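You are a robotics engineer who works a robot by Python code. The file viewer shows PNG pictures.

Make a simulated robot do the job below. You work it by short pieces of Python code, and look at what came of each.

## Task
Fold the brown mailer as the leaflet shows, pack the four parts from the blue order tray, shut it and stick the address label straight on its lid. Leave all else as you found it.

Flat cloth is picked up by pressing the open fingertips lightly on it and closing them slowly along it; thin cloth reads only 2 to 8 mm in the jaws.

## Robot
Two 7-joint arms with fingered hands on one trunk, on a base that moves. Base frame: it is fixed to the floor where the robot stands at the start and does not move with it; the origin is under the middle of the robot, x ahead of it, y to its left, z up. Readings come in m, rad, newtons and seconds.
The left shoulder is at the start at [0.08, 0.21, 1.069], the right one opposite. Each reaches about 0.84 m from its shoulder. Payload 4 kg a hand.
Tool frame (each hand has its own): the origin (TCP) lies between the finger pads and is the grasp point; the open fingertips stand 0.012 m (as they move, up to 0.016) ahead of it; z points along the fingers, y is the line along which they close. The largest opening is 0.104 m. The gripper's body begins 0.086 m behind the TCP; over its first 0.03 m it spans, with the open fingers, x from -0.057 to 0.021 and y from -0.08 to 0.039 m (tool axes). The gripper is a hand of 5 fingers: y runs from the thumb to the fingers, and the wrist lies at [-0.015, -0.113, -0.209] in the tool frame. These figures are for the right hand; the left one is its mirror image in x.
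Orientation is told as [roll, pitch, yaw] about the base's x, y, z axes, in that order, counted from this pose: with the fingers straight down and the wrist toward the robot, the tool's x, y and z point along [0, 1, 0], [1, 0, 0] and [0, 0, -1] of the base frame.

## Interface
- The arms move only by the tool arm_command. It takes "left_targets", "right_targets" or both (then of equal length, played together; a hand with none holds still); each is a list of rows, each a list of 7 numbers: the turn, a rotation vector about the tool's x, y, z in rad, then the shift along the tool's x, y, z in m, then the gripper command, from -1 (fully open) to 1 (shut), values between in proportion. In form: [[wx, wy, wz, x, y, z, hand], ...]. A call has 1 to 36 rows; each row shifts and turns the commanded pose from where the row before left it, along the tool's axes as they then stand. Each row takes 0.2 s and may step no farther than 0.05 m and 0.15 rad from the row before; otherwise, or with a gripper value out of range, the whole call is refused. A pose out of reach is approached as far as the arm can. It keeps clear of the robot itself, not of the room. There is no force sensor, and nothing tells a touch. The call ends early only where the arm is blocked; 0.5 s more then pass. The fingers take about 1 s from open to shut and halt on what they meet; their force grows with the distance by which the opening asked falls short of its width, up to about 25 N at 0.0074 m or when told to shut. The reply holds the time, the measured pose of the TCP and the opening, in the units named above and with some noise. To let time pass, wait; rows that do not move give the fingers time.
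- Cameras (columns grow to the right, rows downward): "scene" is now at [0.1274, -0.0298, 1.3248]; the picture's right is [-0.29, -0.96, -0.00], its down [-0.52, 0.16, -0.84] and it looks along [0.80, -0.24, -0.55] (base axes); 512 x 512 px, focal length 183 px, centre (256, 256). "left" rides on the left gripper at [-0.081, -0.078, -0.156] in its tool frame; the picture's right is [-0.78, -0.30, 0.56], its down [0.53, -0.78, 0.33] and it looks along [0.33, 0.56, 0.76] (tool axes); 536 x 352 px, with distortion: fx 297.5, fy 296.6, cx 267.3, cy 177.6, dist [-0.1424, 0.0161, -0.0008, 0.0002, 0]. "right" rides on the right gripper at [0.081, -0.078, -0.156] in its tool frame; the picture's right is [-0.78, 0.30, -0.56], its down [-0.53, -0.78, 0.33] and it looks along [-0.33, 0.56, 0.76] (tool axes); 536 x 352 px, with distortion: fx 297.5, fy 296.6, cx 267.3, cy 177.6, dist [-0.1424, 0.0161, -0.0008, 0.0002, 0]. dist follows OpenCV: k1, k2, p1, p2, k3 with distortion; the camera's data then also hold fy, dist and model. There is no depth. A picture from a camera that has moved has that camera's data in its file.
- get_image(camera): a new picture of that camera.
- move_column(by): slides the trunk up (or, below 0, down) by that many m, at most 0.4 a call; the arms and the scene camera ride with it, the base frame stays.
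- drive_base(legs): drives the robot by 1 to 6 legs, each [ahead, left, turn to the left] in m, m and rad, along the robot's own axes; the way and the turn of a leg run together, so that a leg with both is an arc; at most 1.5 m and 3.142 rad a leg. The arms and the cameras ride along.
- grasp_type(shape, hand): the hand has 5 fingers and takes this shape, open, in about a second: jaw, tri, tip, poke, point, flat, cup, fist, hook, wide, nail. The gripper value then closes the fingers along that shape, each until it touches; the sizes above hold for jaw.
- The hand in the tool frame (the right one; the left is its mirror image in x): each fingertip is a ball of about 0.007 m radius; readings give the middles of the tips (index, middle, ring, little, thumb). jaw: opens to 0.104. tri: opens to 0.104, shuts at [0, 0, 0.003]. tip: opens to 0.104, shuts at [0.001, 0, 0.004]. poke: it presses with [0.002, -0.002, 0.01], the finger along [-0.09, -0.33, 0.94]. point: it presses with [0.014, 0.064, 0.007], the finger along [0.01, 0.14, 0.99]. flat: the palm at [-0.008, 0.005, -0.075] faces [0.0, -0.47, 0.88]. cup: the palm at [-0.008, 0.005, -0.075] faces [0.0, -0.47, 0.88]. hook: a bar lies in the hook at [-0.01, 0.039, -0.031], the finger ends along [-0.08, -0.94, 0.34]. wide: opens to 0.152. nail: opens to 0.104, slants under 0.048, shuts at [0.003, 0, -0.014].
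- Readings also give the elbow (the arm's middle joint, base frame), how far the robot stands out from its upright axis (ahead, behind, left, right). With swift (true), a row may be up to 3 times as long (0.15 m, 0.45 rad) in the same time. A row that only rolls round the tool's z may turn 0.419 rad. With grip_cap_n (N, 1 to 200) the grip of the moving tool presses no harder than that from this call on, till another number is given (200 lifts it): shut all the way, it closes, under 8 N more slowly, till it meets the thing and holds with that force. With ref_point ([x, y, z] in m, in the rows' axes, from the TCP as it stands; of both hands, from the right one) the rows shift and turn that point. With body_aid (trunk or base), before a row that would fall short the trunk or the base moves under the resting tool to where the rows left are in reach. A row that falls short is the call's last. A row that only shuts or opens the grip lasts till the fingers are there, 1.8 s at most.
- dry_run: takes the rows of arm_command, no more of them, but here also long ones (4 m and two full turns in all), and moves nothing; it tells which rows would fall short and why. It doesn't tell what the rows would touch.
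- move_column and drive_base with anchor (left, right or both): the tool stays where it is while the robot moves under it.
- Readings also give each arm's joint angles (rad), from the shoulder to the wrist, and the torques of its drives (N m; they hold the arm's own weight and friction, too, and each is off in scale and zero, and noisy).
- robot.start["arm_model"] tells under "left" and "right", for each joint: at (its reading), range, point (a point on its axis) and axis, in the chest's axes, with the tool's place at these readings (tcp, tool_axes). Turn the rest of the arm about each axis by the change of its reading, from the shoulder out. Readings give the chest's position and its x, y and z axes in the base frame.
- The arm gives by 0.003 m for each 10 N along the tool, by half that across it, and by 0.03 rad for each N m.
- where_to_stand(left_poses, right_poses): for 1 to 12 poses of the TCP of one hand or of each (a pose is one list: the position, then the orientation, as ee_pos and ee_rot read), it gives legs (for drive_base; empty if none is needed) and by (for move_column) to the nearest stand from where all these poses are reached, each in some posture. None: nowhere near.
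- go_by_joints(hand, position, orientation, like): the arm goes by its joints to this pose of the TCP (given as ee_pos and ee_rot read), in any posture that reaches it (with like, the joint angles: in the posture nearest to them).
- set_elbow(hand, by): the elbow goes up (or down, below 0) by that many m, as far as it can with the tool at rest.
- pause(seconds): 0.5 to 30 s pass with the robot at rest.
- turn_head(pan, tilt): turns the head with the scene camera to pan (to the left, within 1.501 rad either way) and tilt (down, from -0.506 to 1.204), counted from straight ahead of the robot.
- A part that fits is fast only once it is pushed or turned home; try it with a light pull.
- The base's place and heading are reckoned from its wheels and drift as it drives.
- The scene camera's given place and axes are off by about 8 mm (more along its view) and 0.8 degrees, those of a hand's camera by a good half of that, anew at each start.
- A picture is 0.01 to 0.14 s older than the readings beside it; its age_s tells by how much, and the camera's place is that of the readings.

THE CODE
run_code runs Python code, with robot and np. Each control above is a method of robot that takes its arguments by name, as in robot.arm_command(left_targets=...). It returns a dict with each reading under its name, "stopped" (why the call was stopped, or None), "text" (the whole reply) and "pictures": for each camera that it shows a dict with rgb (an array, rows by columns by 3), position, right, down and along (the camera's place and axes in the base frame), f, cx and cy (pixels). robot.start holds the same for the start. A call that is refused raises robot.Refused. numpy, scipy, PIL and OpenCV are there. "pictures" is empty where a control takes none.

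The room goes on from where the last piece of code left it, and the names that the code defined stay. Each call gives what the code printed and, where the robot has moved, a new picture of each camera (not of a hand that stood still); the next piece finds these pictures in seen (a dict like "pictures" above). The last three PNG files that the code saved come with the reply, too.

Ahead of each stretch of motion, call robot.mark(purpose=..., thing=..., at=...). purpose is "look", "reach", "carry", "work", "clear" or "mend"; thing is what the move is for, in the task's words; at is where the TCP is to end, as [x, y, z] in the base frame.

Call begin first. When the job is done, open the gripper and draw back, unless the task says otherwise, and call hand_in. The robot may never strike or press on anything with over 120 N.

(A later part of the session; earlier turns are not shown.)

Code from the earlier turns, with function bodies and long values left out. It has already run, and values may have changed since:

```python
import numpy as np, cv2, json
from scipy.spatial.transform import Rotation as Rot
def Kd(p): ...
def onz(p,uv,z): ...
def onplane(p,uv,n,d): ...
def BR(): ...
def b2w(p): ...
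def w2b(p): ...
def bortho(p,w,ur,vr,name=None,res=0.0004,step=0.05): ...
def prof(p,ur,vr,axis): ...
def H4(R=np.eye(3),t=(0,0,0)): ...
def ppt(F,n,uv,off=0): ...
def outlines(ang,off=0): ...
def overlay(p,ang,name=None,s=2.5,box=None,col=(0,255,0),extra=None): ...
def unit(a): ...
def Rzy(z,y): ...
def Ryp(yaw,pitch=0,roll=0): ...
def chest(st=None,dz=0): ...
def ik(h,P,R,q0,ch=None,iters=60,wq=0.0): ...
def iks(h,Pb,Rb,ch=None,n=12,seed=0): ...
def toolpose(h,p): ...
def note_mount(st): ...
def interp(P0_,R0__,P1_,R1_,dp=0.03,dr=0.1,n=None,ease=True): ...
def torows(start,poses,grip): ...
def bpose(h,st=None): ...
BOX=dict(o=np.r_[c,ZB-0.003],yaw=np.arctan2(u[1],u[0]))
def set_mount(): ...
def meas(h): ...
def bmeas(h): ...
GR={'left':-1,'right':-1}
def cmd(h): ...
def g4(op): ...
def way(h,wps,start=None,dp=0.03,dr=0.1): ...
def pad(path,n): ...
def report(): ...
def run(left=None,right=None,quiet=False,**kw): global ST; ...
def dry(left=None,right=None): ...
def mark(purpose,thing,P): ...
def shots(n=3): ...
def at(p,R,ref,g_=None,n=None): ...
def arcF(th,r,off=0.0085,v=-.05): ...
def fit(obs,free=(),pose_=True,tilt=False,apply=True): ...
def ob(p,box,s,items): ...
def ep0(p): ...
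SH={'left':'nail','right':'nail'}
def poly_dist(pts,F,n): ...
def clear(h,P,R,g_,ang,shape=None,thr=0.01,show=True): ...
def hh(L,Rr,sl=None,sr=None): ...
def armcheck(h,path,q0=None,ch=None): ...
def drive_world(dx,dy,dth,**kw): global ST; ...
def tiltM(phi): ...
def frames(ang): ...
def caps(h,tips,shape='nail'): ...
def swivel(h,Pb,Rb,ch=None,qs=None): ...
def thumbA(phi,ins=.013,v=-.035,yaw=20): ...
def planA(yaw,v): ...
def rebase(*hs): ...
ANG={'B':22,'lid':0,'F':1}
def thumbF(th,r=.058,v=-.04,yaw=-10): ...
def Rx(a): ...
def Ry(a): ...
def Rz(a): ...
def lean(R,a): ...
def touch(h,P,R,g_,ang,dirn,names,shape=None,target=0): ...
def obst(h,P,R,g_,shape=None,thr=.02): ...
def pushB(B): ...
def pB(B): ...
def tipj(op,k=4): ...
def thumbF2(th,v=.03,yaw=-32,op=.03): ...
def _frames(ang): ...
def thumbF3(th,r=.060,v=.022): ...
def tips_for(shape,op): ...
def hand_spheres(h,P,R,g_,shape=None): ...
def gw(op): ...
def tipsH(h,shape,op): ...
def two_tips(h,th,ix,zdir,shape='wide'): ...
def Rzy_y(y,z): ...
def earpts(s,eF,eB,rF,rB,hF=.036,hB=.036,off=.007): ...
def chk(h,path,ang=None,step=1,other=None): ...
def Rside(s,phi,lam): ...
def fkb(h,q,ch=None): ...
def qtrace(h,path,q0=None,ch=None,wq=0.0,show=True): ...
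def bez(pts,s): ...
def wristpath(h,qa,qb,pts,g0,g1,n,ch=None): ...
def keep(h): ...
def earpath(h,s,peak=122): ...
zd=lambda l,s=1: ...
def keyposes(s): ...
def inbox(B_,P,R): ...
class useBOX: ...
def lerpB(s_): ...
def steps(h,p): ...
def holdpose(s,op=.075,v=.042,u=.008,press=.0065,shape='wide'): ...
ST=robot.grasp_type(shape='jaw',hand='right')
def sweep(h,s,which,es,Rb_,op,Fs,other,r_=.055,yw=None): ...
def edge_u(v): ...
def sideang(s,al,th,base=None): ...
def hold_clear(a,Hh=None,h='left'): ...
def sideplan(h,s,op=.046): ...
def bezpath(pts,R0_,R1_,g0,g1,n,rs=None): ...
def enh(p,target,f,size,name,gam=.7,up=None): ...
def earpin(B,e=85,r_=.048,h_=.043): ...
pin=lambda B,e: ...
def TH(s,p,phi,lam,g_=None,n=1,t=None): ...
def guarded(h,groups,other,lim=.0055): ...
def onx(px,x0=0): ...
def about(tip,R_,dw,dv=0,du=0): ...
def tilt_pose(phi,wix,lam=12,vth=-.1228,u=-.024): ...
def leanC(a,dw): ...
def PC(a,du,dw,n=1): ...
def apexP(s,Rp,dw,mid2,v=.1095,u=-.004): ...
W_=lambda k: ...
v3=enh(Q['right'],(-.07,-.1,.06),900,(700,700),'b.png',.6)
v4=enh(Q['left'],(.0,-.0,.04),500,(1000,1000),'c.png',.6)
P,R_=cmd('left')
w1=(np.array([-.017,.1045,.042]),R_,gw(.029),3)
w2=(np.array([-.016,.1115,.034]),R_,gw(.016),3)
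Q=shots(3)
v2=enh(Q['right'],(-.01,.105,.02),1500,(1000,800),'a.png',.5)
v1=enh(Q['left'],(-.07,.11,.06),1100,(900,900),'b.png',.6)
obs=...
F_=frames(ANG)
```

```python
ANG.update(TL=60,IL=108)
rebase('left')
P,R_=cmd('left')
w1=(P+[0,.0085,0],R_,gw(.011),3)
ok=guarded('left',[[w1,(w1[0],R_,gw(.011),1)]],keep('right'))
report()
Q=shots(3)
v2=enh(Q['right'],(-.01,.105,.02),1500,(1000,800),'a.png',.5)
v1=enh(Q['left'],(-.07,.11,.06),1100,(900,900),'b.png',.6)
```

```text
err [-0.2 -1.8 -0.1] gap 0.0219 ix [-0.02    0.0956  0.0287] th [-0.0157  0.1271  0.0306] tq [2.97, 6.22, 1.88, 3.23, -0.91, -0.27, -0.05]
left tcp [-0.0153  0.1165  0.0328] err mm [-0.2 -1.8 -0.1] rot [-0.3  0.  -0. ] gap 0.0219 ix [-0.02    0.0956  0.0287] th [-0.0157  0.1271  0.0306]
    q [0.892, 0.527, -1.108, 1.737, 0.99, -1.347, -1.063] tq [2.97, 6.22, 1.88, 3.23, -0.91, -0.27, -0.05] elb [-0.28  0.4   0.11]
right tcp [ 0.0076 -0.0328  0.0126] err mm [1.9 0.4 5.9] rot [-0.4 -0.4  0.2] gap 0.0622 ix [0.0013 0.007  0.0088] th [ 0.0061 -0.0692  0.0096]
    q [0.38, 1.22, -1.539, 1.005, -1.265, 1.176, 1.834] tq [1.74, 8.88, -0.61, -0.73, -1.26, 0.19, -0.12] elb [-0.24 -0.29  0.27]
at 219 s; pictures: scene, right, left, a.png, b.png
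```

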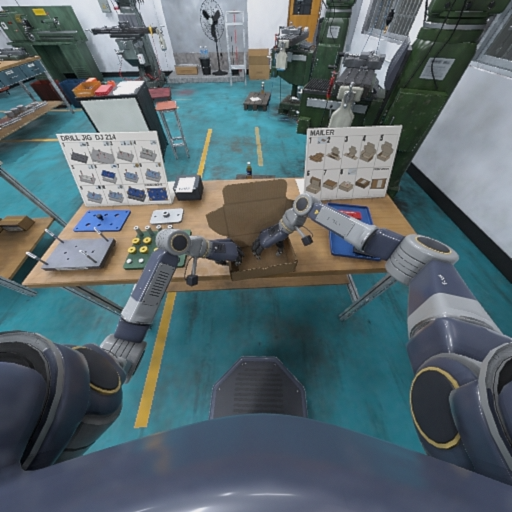

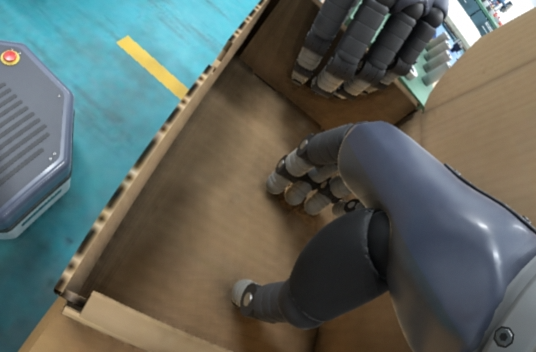

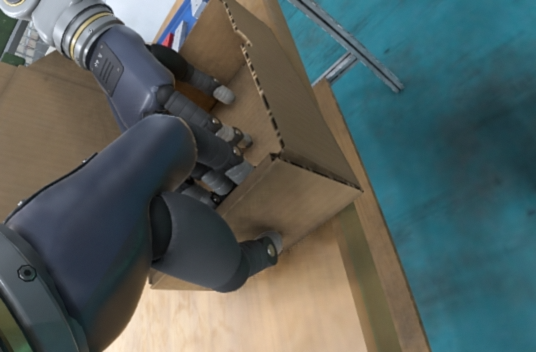

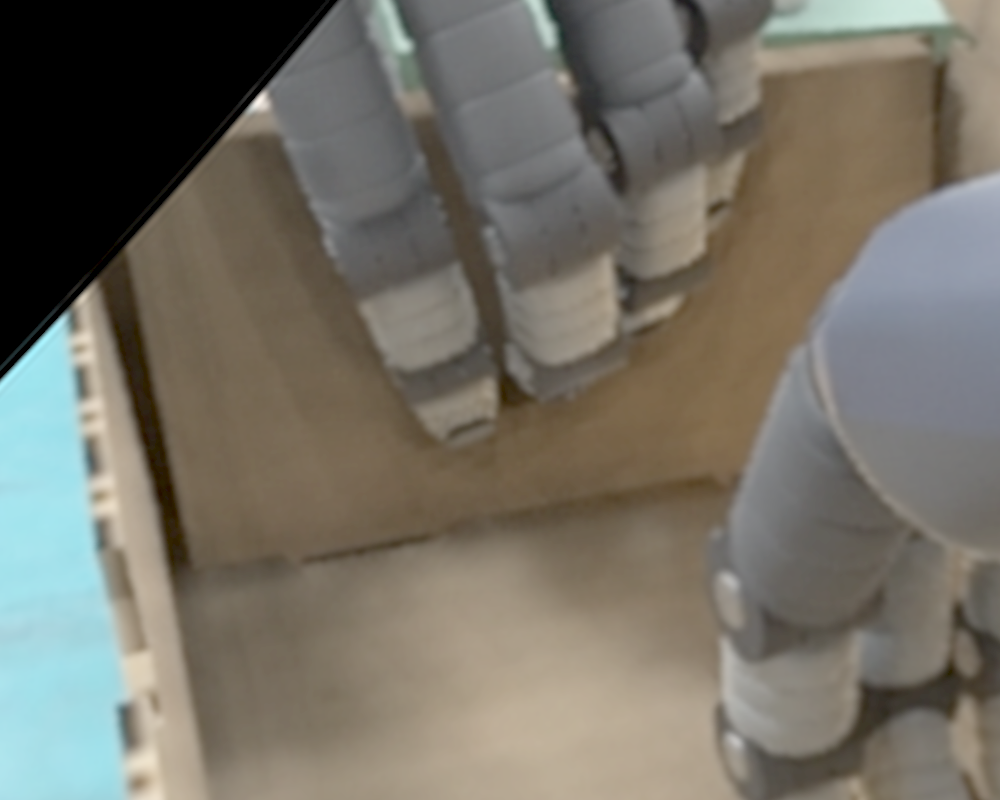

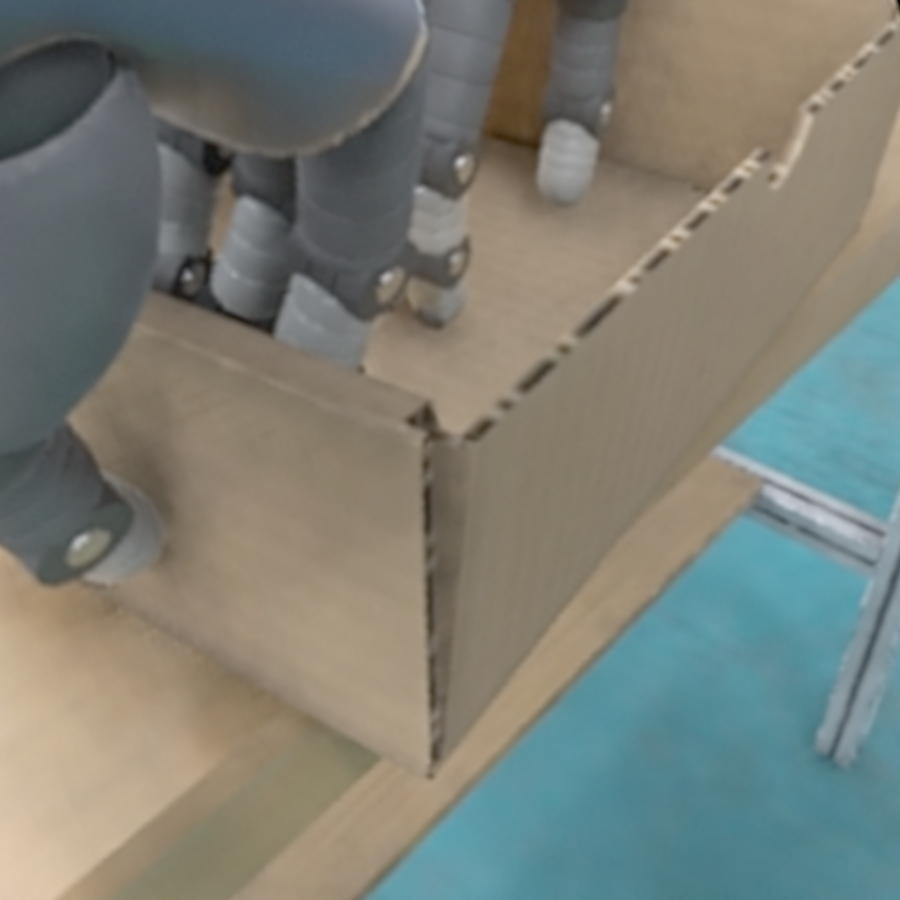

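```python
def rotabout(h,C,M,shift=(0,0,0)):
    P,R_=cmd(h);return np.array(C)+M@(P-np.array(C))+np.array(shift,float),M@R_
P,R_=cmd('left');t=np.array(ST['left_fingertips']);C=P+R_@t[4]-[0,.007,0]
P1,R1=rotabout('left',C,Rx(-8))
print(P1-P)
ok=guarded('left',[[(P1,R1,gw(.008),3),(P1,R1,gw(.008),2)]],keep('right'))
report()
Q=shots(3)
v2=enh(Q['right'],(-.01,.105,.02),1500,(1000,800),'a.png',.5)
v1=enh(Q['left'],(-.07,.11,.06),1100,(900,900),'b.png',.6)
```

```text
[0.         0.00032889 0.00047673]
err [-0.7  0.3 -0.1] gap 0.0187 ix [-0.0209  0.1029  0.0316] th [-0.0156  0.1278  0.0318] tq [1.69, 5.96, 1.89, 4.41, 0.09, 0.58, 0.22]
left tcp [-0.0158  0.1189  0.0331] err mm [-0.8  0.3 -0.2] rot [ 0.5 -0.1 -0.4] gap 0.0187 ix [-0.0209  0.1029  0.0316] th [-0.0156  0.1279  0.0318]
    q [0.965, 0.454, -1.077, 1.709, 1.098, -1.321, -1.201] tq [1.69, 5.96, 1.89, 4.41, 0.09, 0.58, 0.22] elb [-0.31  0.39  0.1 ]
right tcp [ 0.0076 -0.0326  0.0126] err mm [1.9 0.5 5.9] rot [-0.4 -0.4  0.2] gap 0.0624 ix [0.0013 0.0072 0.0088] th [ 0.0077 -0.0695  0.0102]
    q [0.38, 1.22, -1.539, 1.005, -1.265, 1.176, 1.833] tq [1.34, 8.94, -0.43, -0.74, -1.13, 0.22, -0.09] elb [-0.24 -0.29  0.27]
at 222 s; pictures: scene, left, a.png, b.png
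```

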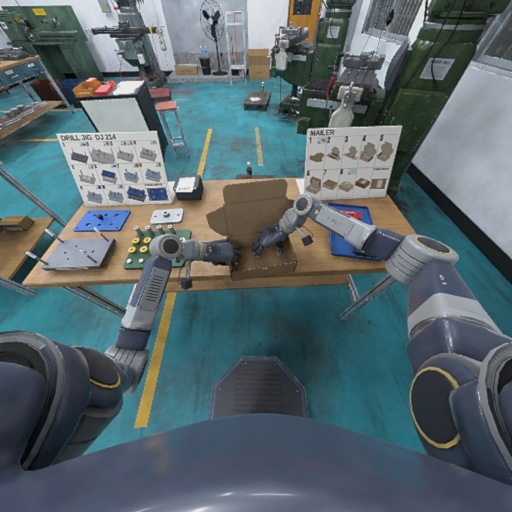

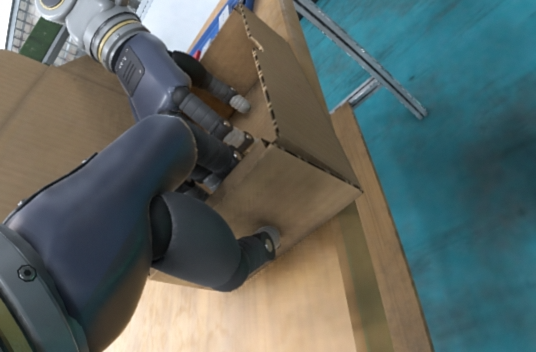

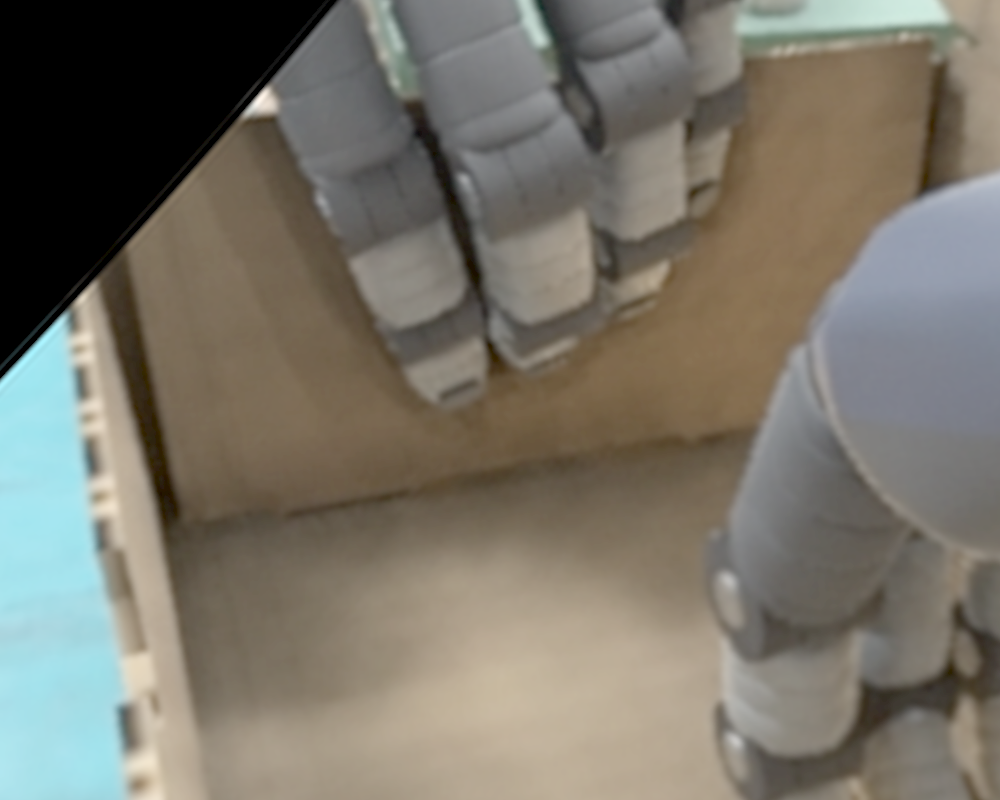

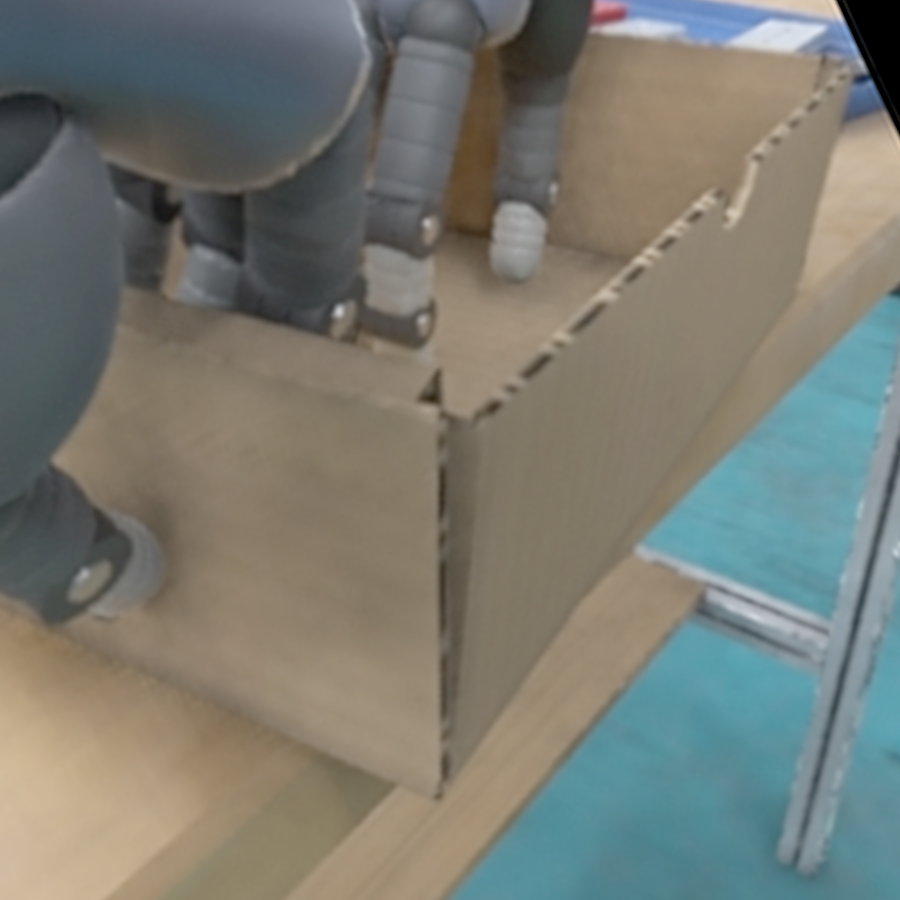

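```python
ANG.update(TL=55,IL=122)
v5=enh(Q['right'],(-.07,-.1,.06),900,(700,700),'c.png',.6)
obs=[(v1,np.array([442,793.]),'SL',(-.0746,.1165),0),(v1,np.array([443,411.]),'SL',(-.0746,.187),0),(v1,np.array([477,416.]),'F',(-.146,.112),0),
(v1,np.array([720,193.]),'F',(-.146,.011),0),(v1,np.array([752,156.]),'F',(-.146,-.011),0),(v1,np.array([846,66.]),'F',(-.146,-.112),0),
(v2,np.array([180,522.]),'IL',(-.0685,.263),-.0013),(v1,np.array([438,372.]),'IL',(-.0715,.1935),0),(v2,np.array([932,42.]),'IL',(.0715,.1935),-.0013)]
fit(obs,('SL','TL','IL','F'),apply=True)
print(BOX);report()
F_=frames(ANG);print('IL bottom',ppt(F_,'IL',(0,.263)),'top',ppt(F_,'IL',(0,.1935)))
for px in((290,516),(407,493),(560,462),(690,438)): print(np.round(w2b(onz(v2,np.array(px,float),.853)),4))
v6=enh(Q['right'],(-.035,.109,.005),3200,(1000,600),'b.png',.45)
overlay(v2,ANG,'a.png',1,extra=[(-.055,.107,.003),(-.0245,.107,.003),(-.055,.111,.003),(-.0245,.111,.003)])
```

```text
shift mm (box) [ 1.1  6.8 -0. ] dyaw 0.42 tilt [-0.  0.] {'SL': np.float64(91.0), 'TL': np.float64(77.4), 'IL': np.float64(95.4), 'F': np.float64(86.2)} res [-3.8  0.6 -3.3 -2.1  2.8 -3.4 -2.6 -2.7 -3.2  4.9  3.9  0.3 -2.1  0.4
  4.8  2.3  0.4 -3. ]
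{'o': array([ 0.63267989, -0.2555754 ,  0.84990399]), 'yaw': np.float64(0.09729276351636487)}
left tcp [-0.016   0.1126  0.033 ] err mm [-0.7  0.7 -0.2] rot [ 0.5 -0.2 -0.4] gap 0.0187 ix [-0.0213  0.0966  0.0315] th [-0.0157  0.1215  0.0317]
    q [0.965, 0.454, -1.077, 1.709, 1.098, -1.321, -1.201] tq [1.69, 5.96, 1.89, 4.41, 0.09, 0.58, 0.22] elb [-0.31  0.38  0.1 ]
right tcp [ 0.0063 -0.0395  0.0126] err mm [1.9 0.5 5.9] rot [-0.4 -0.4  0.2] gap 0.0624 ix [0.0002 0.0004 0.0088] th [ 0.0061 -0.0764  0.0102]
    q [0.38, 1.22, -1.539, 1.005, -1.265, 1.176, 1.833] tq [1.34, 8.94, -0.43, -0.74, -1.13, 0.22, -0.09] elb [-0.24 -0.3   0.27]
IL bottom [0.         0.10036888 0.0052905 ] top [0.         0.10779405 0.07439272]
[-0.0492  0.0982  0.0031]
[-0.0278  0.0987  0.0031]
[0.0017 0.0996 0.0031]
[0.0279 0.0997 0.0031]
at 222 s; pictures: c.png, b.png, a.png
```

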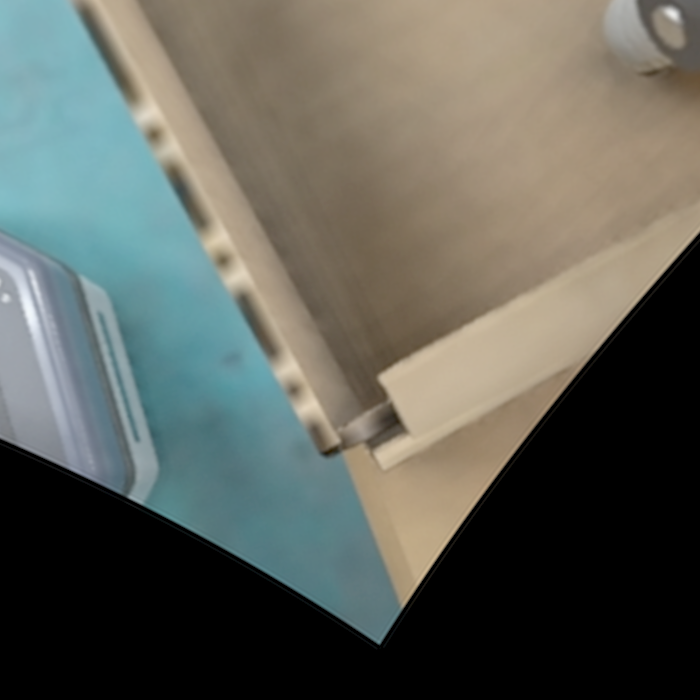

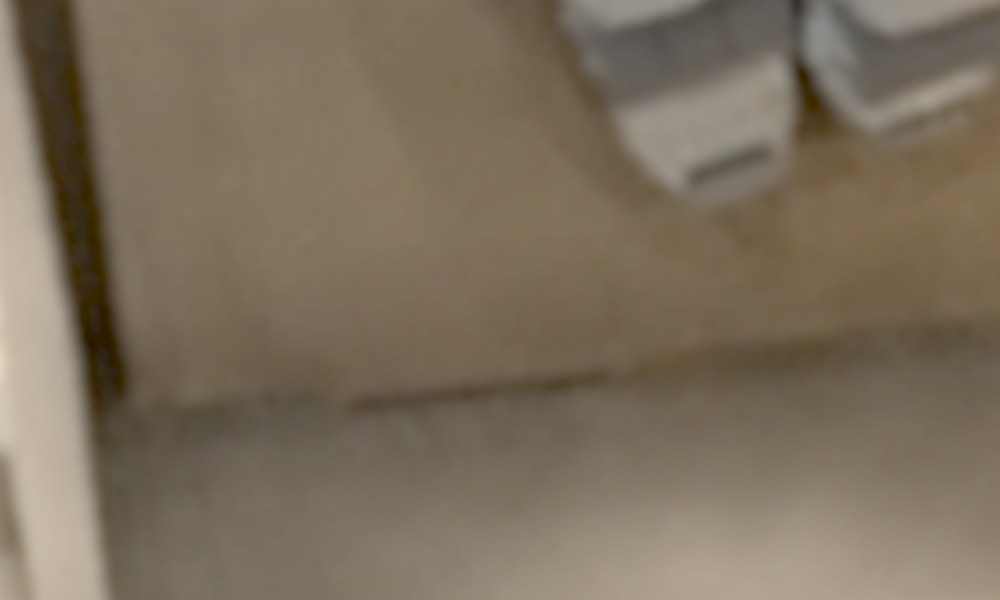

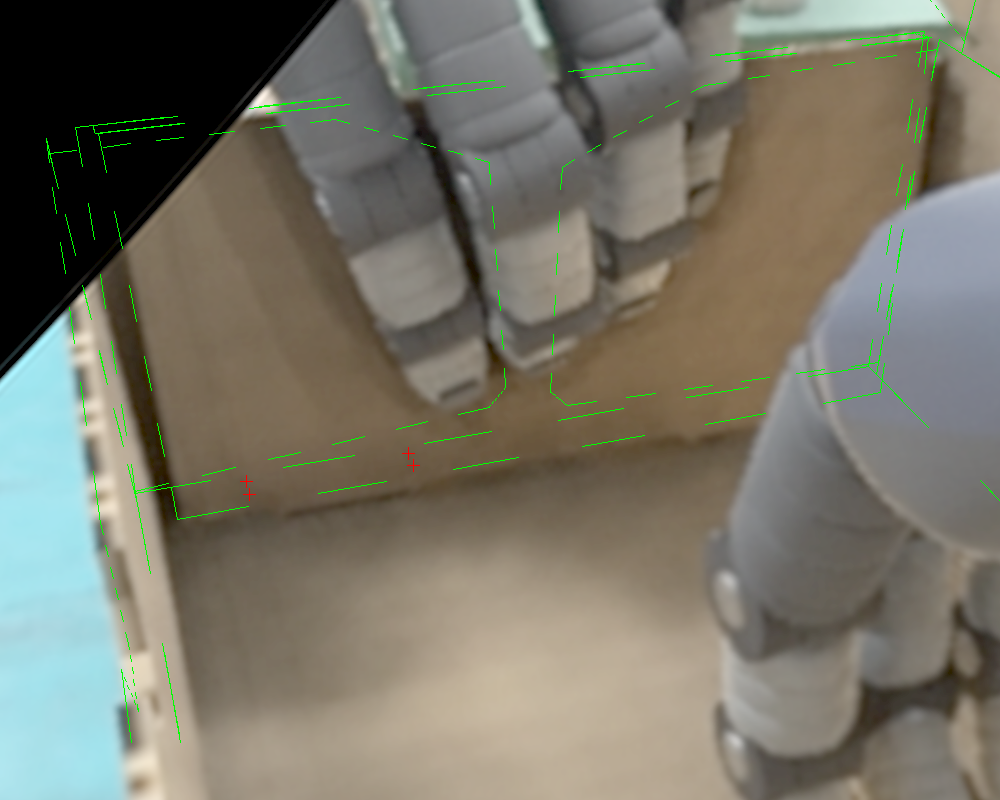

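```python
P,R_=cmd('left');t=np.array(ST['left_fingertips']);C=P+R_@t[4]-[0,.007,0]
P1,R1=rotabout('left',C,Rx(-4),(0,.001,0))
ok=guarded('left',[[(P1,R1,gw(.004),2),(P1,R1,gw(.004),2)]],keep('right'))
report()
Q=shots(3)
v2=enh(Q['right'],(-.01,.105,.02),1500,(1000,800),'a.png',.5)
v1=enh(Q['left'],(-.07,.11,.06),1100,(900,900),'b.png',.6)
v6=enh(Q['right'],(-.035,.109,.005),3200,(1000,600),'c.png',.45)
```

```text
err [-0.3 -0.2 -0.6] gap 0.0122 ix [-0.0216  0.0999  0.031 ] th [-0.017   0.1185  0.0313] tq [1.41, 5.51, 1.44, 4.55, 0.74, 0.48, 0.27]
left tcp [-0.0157  0.1129  0.0328] err mm [-0.3 -0.2 -0.6] rot [ 0.2 -0.1 -0.4] gap 0.0122 ix [-0.0216  0.0999  0.031 ] th [-0.017   0.1185  0.0313]
    q [1.005, 0.415, -1.059, 1.691, 1.161, -1.318, -1.276] tq [1.41, 5.51, 1.44, 4.55, 0.74, 0.48, 0.27] elb [-0.31  0.38  0.09]
right tcp [ 0.0064 -0.0394  0.0126] err mm [2.  0.6 5.9] rot [-0.4 -0.4  0.2] gap 0.0624 ix [0.0002 0.0005 0.0088] th [ 0.0066 -0.0761  0.0098]
    q [0.38, 1.22, -1.538, 1.005, -1.265, 1.178, 1.833] tq [1.44, 8.56, -0.39, -0.67, -1.28, 0.1, -0.1] elb [-0.24 -0.3   0.27]
at 223 s; pictures: scene, left, a.png, b.png, c.png
```

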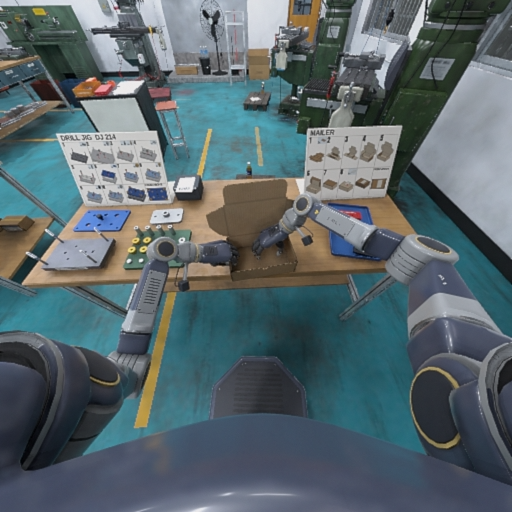

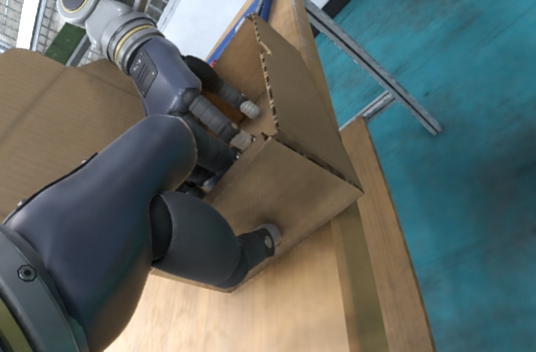

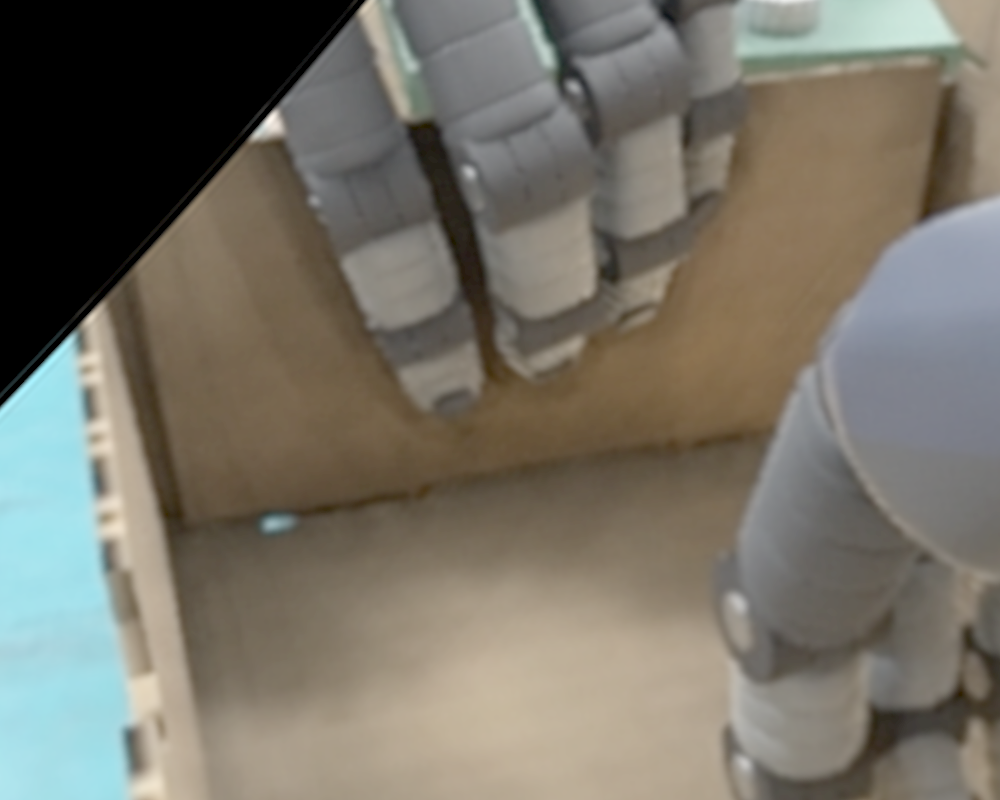

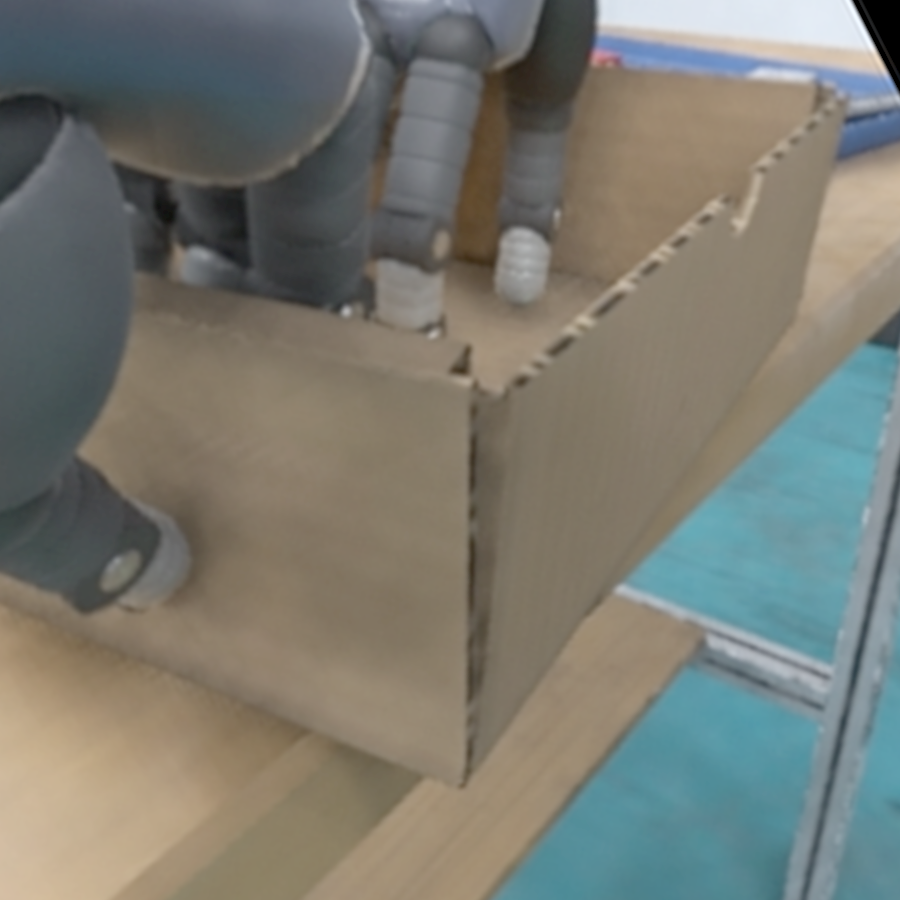

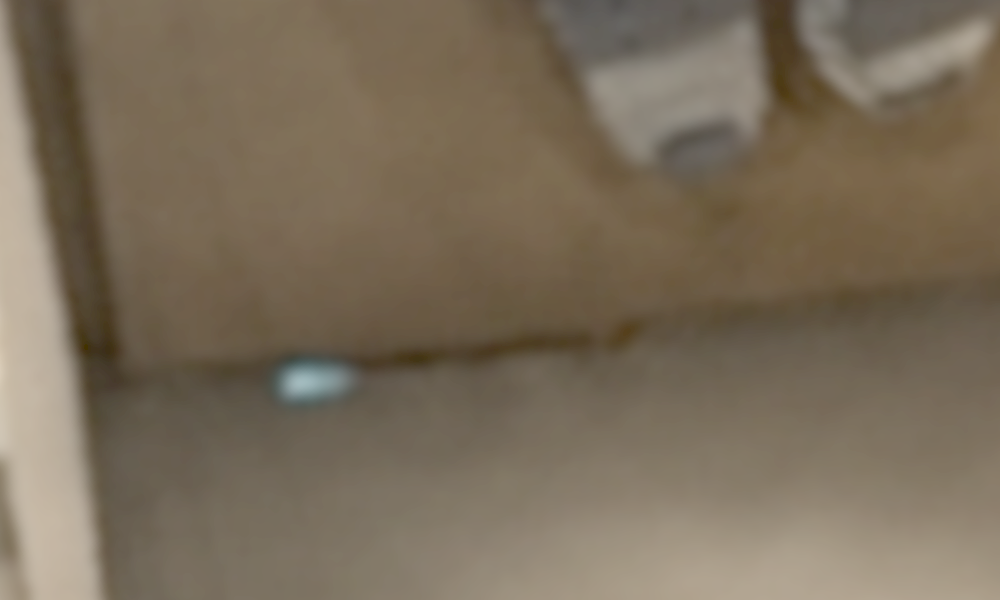

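```python
print(SH,GR)
P,R_=cmd('left');print(np.round(Rot.from_matrix(R_@Rside(1,0,0).T).as_euler('xyz',degrees=True),1))
ANG.update(SL=90,TL=52,IL=128)
C=np.array([-.017,.1105,.031])
for a in(0,10,20,30,40,46):
    P1,R1=rotabout('left',C,Rx(a))
    print(a,np.round(P1,4),clear('left',P1,R1,gw(.006),ANG),hh((P1,R1,gw(.006)),(*bmeas('right'),GR['right'])))
```

```text
{'left': 'wide', 'right': 'jaw'} {'left': 0.9473684210526315, 'right': -0.2692307692307694}
[-16.7 -14.3   4. ]
0 [-0.0154  0.113   0.0334] {'eFL': (1, [0, -10, 2]), 'eBL': (-6, [43, 10, -17]), 'SL': (-4, [43, 10, -17]), 'TL': (-3, [43, 19, -27]), 'IL': (-8, [43, 10, -17])} 70
10 [-0.0154  0.1126  0.0338] {'eFL': (1, [0, -10, 2]), 'eBL': (-1, [43, 10, -17]), 'SL': (-2, [0, -10, 2]), 'TL': (4, [43, 16, -24]), 'IL': (-4, [43, 10, -17])} 64
20 [-0.0154  0.112   0.0341] {'eFL': (1, [0, -10, 2]), 'eBL': (4, [28, 11, 0]), 'SL': (-2, [0, -10, 2]), 'IL': (-1, [-6, 10, 3])} 54
30 [-0.0154  0.1115  0.0344] {'eFL': (0, [0, -10, 2]), 'eBL': (6, [28, 11, 0]), 'SL': (-2, [0, -10, 2]), 'TL': (4, [0, -29, -35]), 'IL': (-1, [-6, 10, 3])} 45
40 [-0.0154  0.1109  0.0345] {'eFL': (-1, [0, -10, 2]), 'eBL': (6, [11, 10, 4]), 'SL': (-3, [0, -10, 2]), 'TL': (-3, [0, -29, -35]), 'IL': (-2, [-6, 10, 3])} 36
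46 [-0.0154  0.1105  0.0345] {'eFL': (-2, [0, -26, -23]), 'eBL': (5, [11, 10, 4]), 'SL': (-7, [0, -28, -29]), 'TL': (-7, [0, -28, -29]), 'IL': (-4, [0, -29, -35])} 27
at 223 s; pictures: none, as the robot has not moved
```

```python
P1,R1=rotabout('left',C,Rx(34)@Rz(-3))
p=way('left',[(P1,R1,gw(.0075),7)])
print(steps('left',p));armcheck('left',p)
mark('work','tabs of the left inner wall',P1)
run(left=p,right=keep('right'))
Q=shots(3)
v2=enh(Q['right'],(-.01,.105,.035),1500,(1000,800),'a.png',.5)
v1=enh(Q['left'],(-.07,.11,.06),1100,(900,900),'b.png',.6)
v6=enh(Q['right'],(-.035,.109,.005),3200,(1000,600),'c.png',.45)
```

```text
(np.float64(0.0), np.float64(0.085))
left ik err 0.0000 margin 0.70 elbow w 0.101 end q [ 0.7   1.05 -1.47  1.65  1.07 -1.31 -0.64]
left tcp [-0.0153  0.1127  0.0341] err mm [-0.1  1.5 -0.3] rot [-0.1 -0.3  0. ] gap 0.0097 ix [-0.0204  0.1021  0.0248] th [-0.0161  0.1226  0.034 ]
    q [0.625, 0.775, -1.166, 1.677, 0.833, -1.541, -0.796] tq [1.07, 7.4, 1.39, 3.28, -0.49, -0.41, -0.04] elb [-0.2   0.39  0.15]
right tcp [ 0.0063 -0.0394  0.0126] err mm [2.  0.6 5.9] rot [-0.4 -0.4  0.2] gap 0.0624 ix [0.0002 0.0005 0.0087] th [ 0.0066 -0.0761  0.0097]
    q [0.382, 1.222, -1.538, 1.007, -1.264, 1.178, 1.834] tq [1.7, 9.01, -0.46, -0.49, -1.28, 0.15, -0.1] elb [-0.24 -0.29  0.27]
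at 225 s; pictures: scene, left, a.png, b.png, c.png
```

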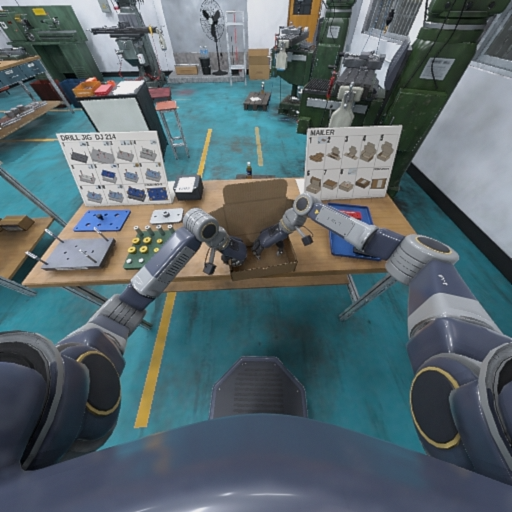

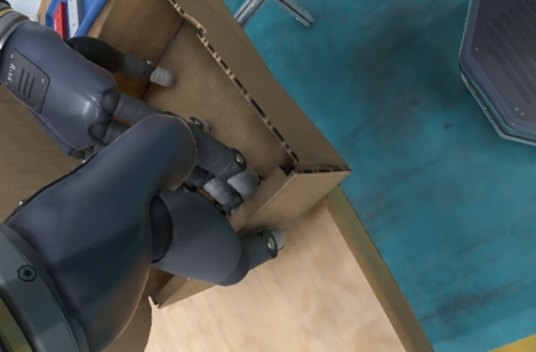

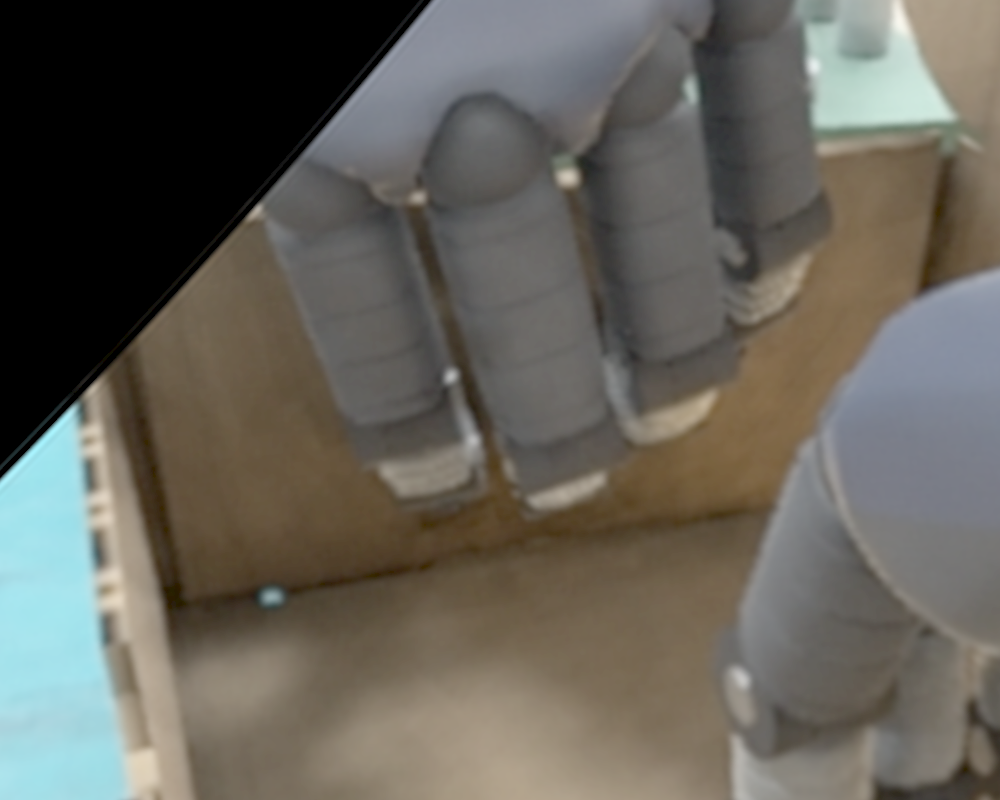

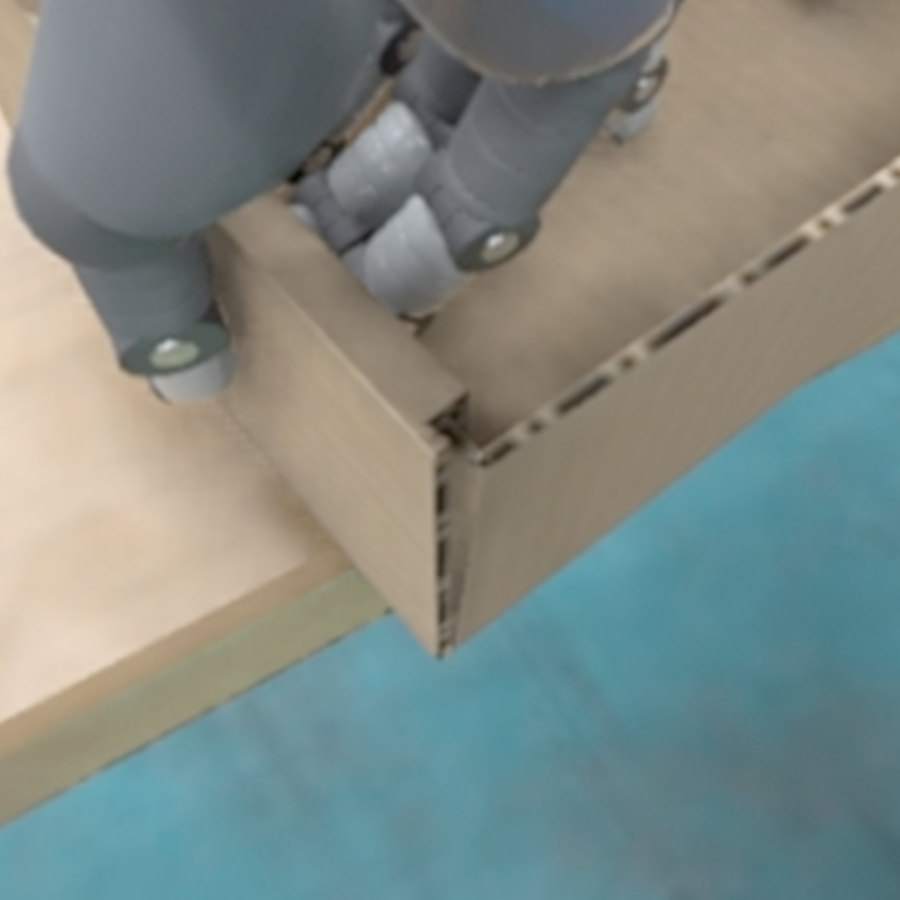

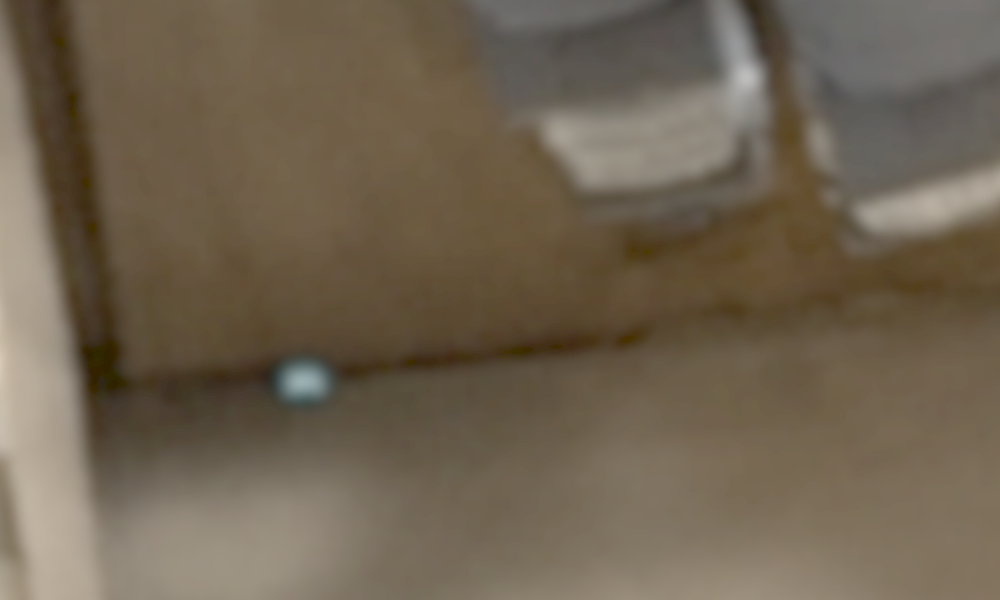

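```python
P,R_=cmd('left')
run(left=way('left',[(P+[0,-.001,0],R_,gw(.022),3),(P+[0,-.001,0],R_,gw(.022),1)]),right=keep('right'))
Q=shots(3)
v2=enh(Q['right'],(-.01,.105,.035),1500,(1000,800),'a.png',.5)
v1=enh(Q['left'],(-.04,.11,.06),900,(900,900),'b.png',.6)
v6=enh(Q['right'],(-.035,.109,.005),3200,(1000,600),'c.png',.45)
```

```text
left tcp [-0.0148  0.1133  0.0351] err mm [0.5 3.1 0.8] rot [ 0.1 -0.2  0. ] gap 0.0211 ix [-0.0209  0.0983  0.0235] th [-0.0146  0.1319  0.0382]
    q [0.623, 0.775, -1.168, 1.674, 0.831, -1.539, -0.798] tq [0.14, 6.99, 1.97, 3.85, 0.11, 0.55, 0.01] elb [-0.2   0.39  0.15]
right tcp [ 0.0063 -0.0393  0.0126] err mm [1.9 0.7 5.9] rot [-0.4 -0.4  0.2] gap 0.0624 ix [0.0002 0.0005 0.0088] th [ 0.0065 -0.0761  0.0098]
    q [0.382, 1.222, -1.538, 1.007, -1.264, 1.178, 1.833] tq [1.08, 9.11, -0.3, -0.6, -1.13, 0.03, -0.12] elb [-0.24 -0.29  0.27]
at 227 s; pictures: scene, left, a.png, b.png, c.png
```

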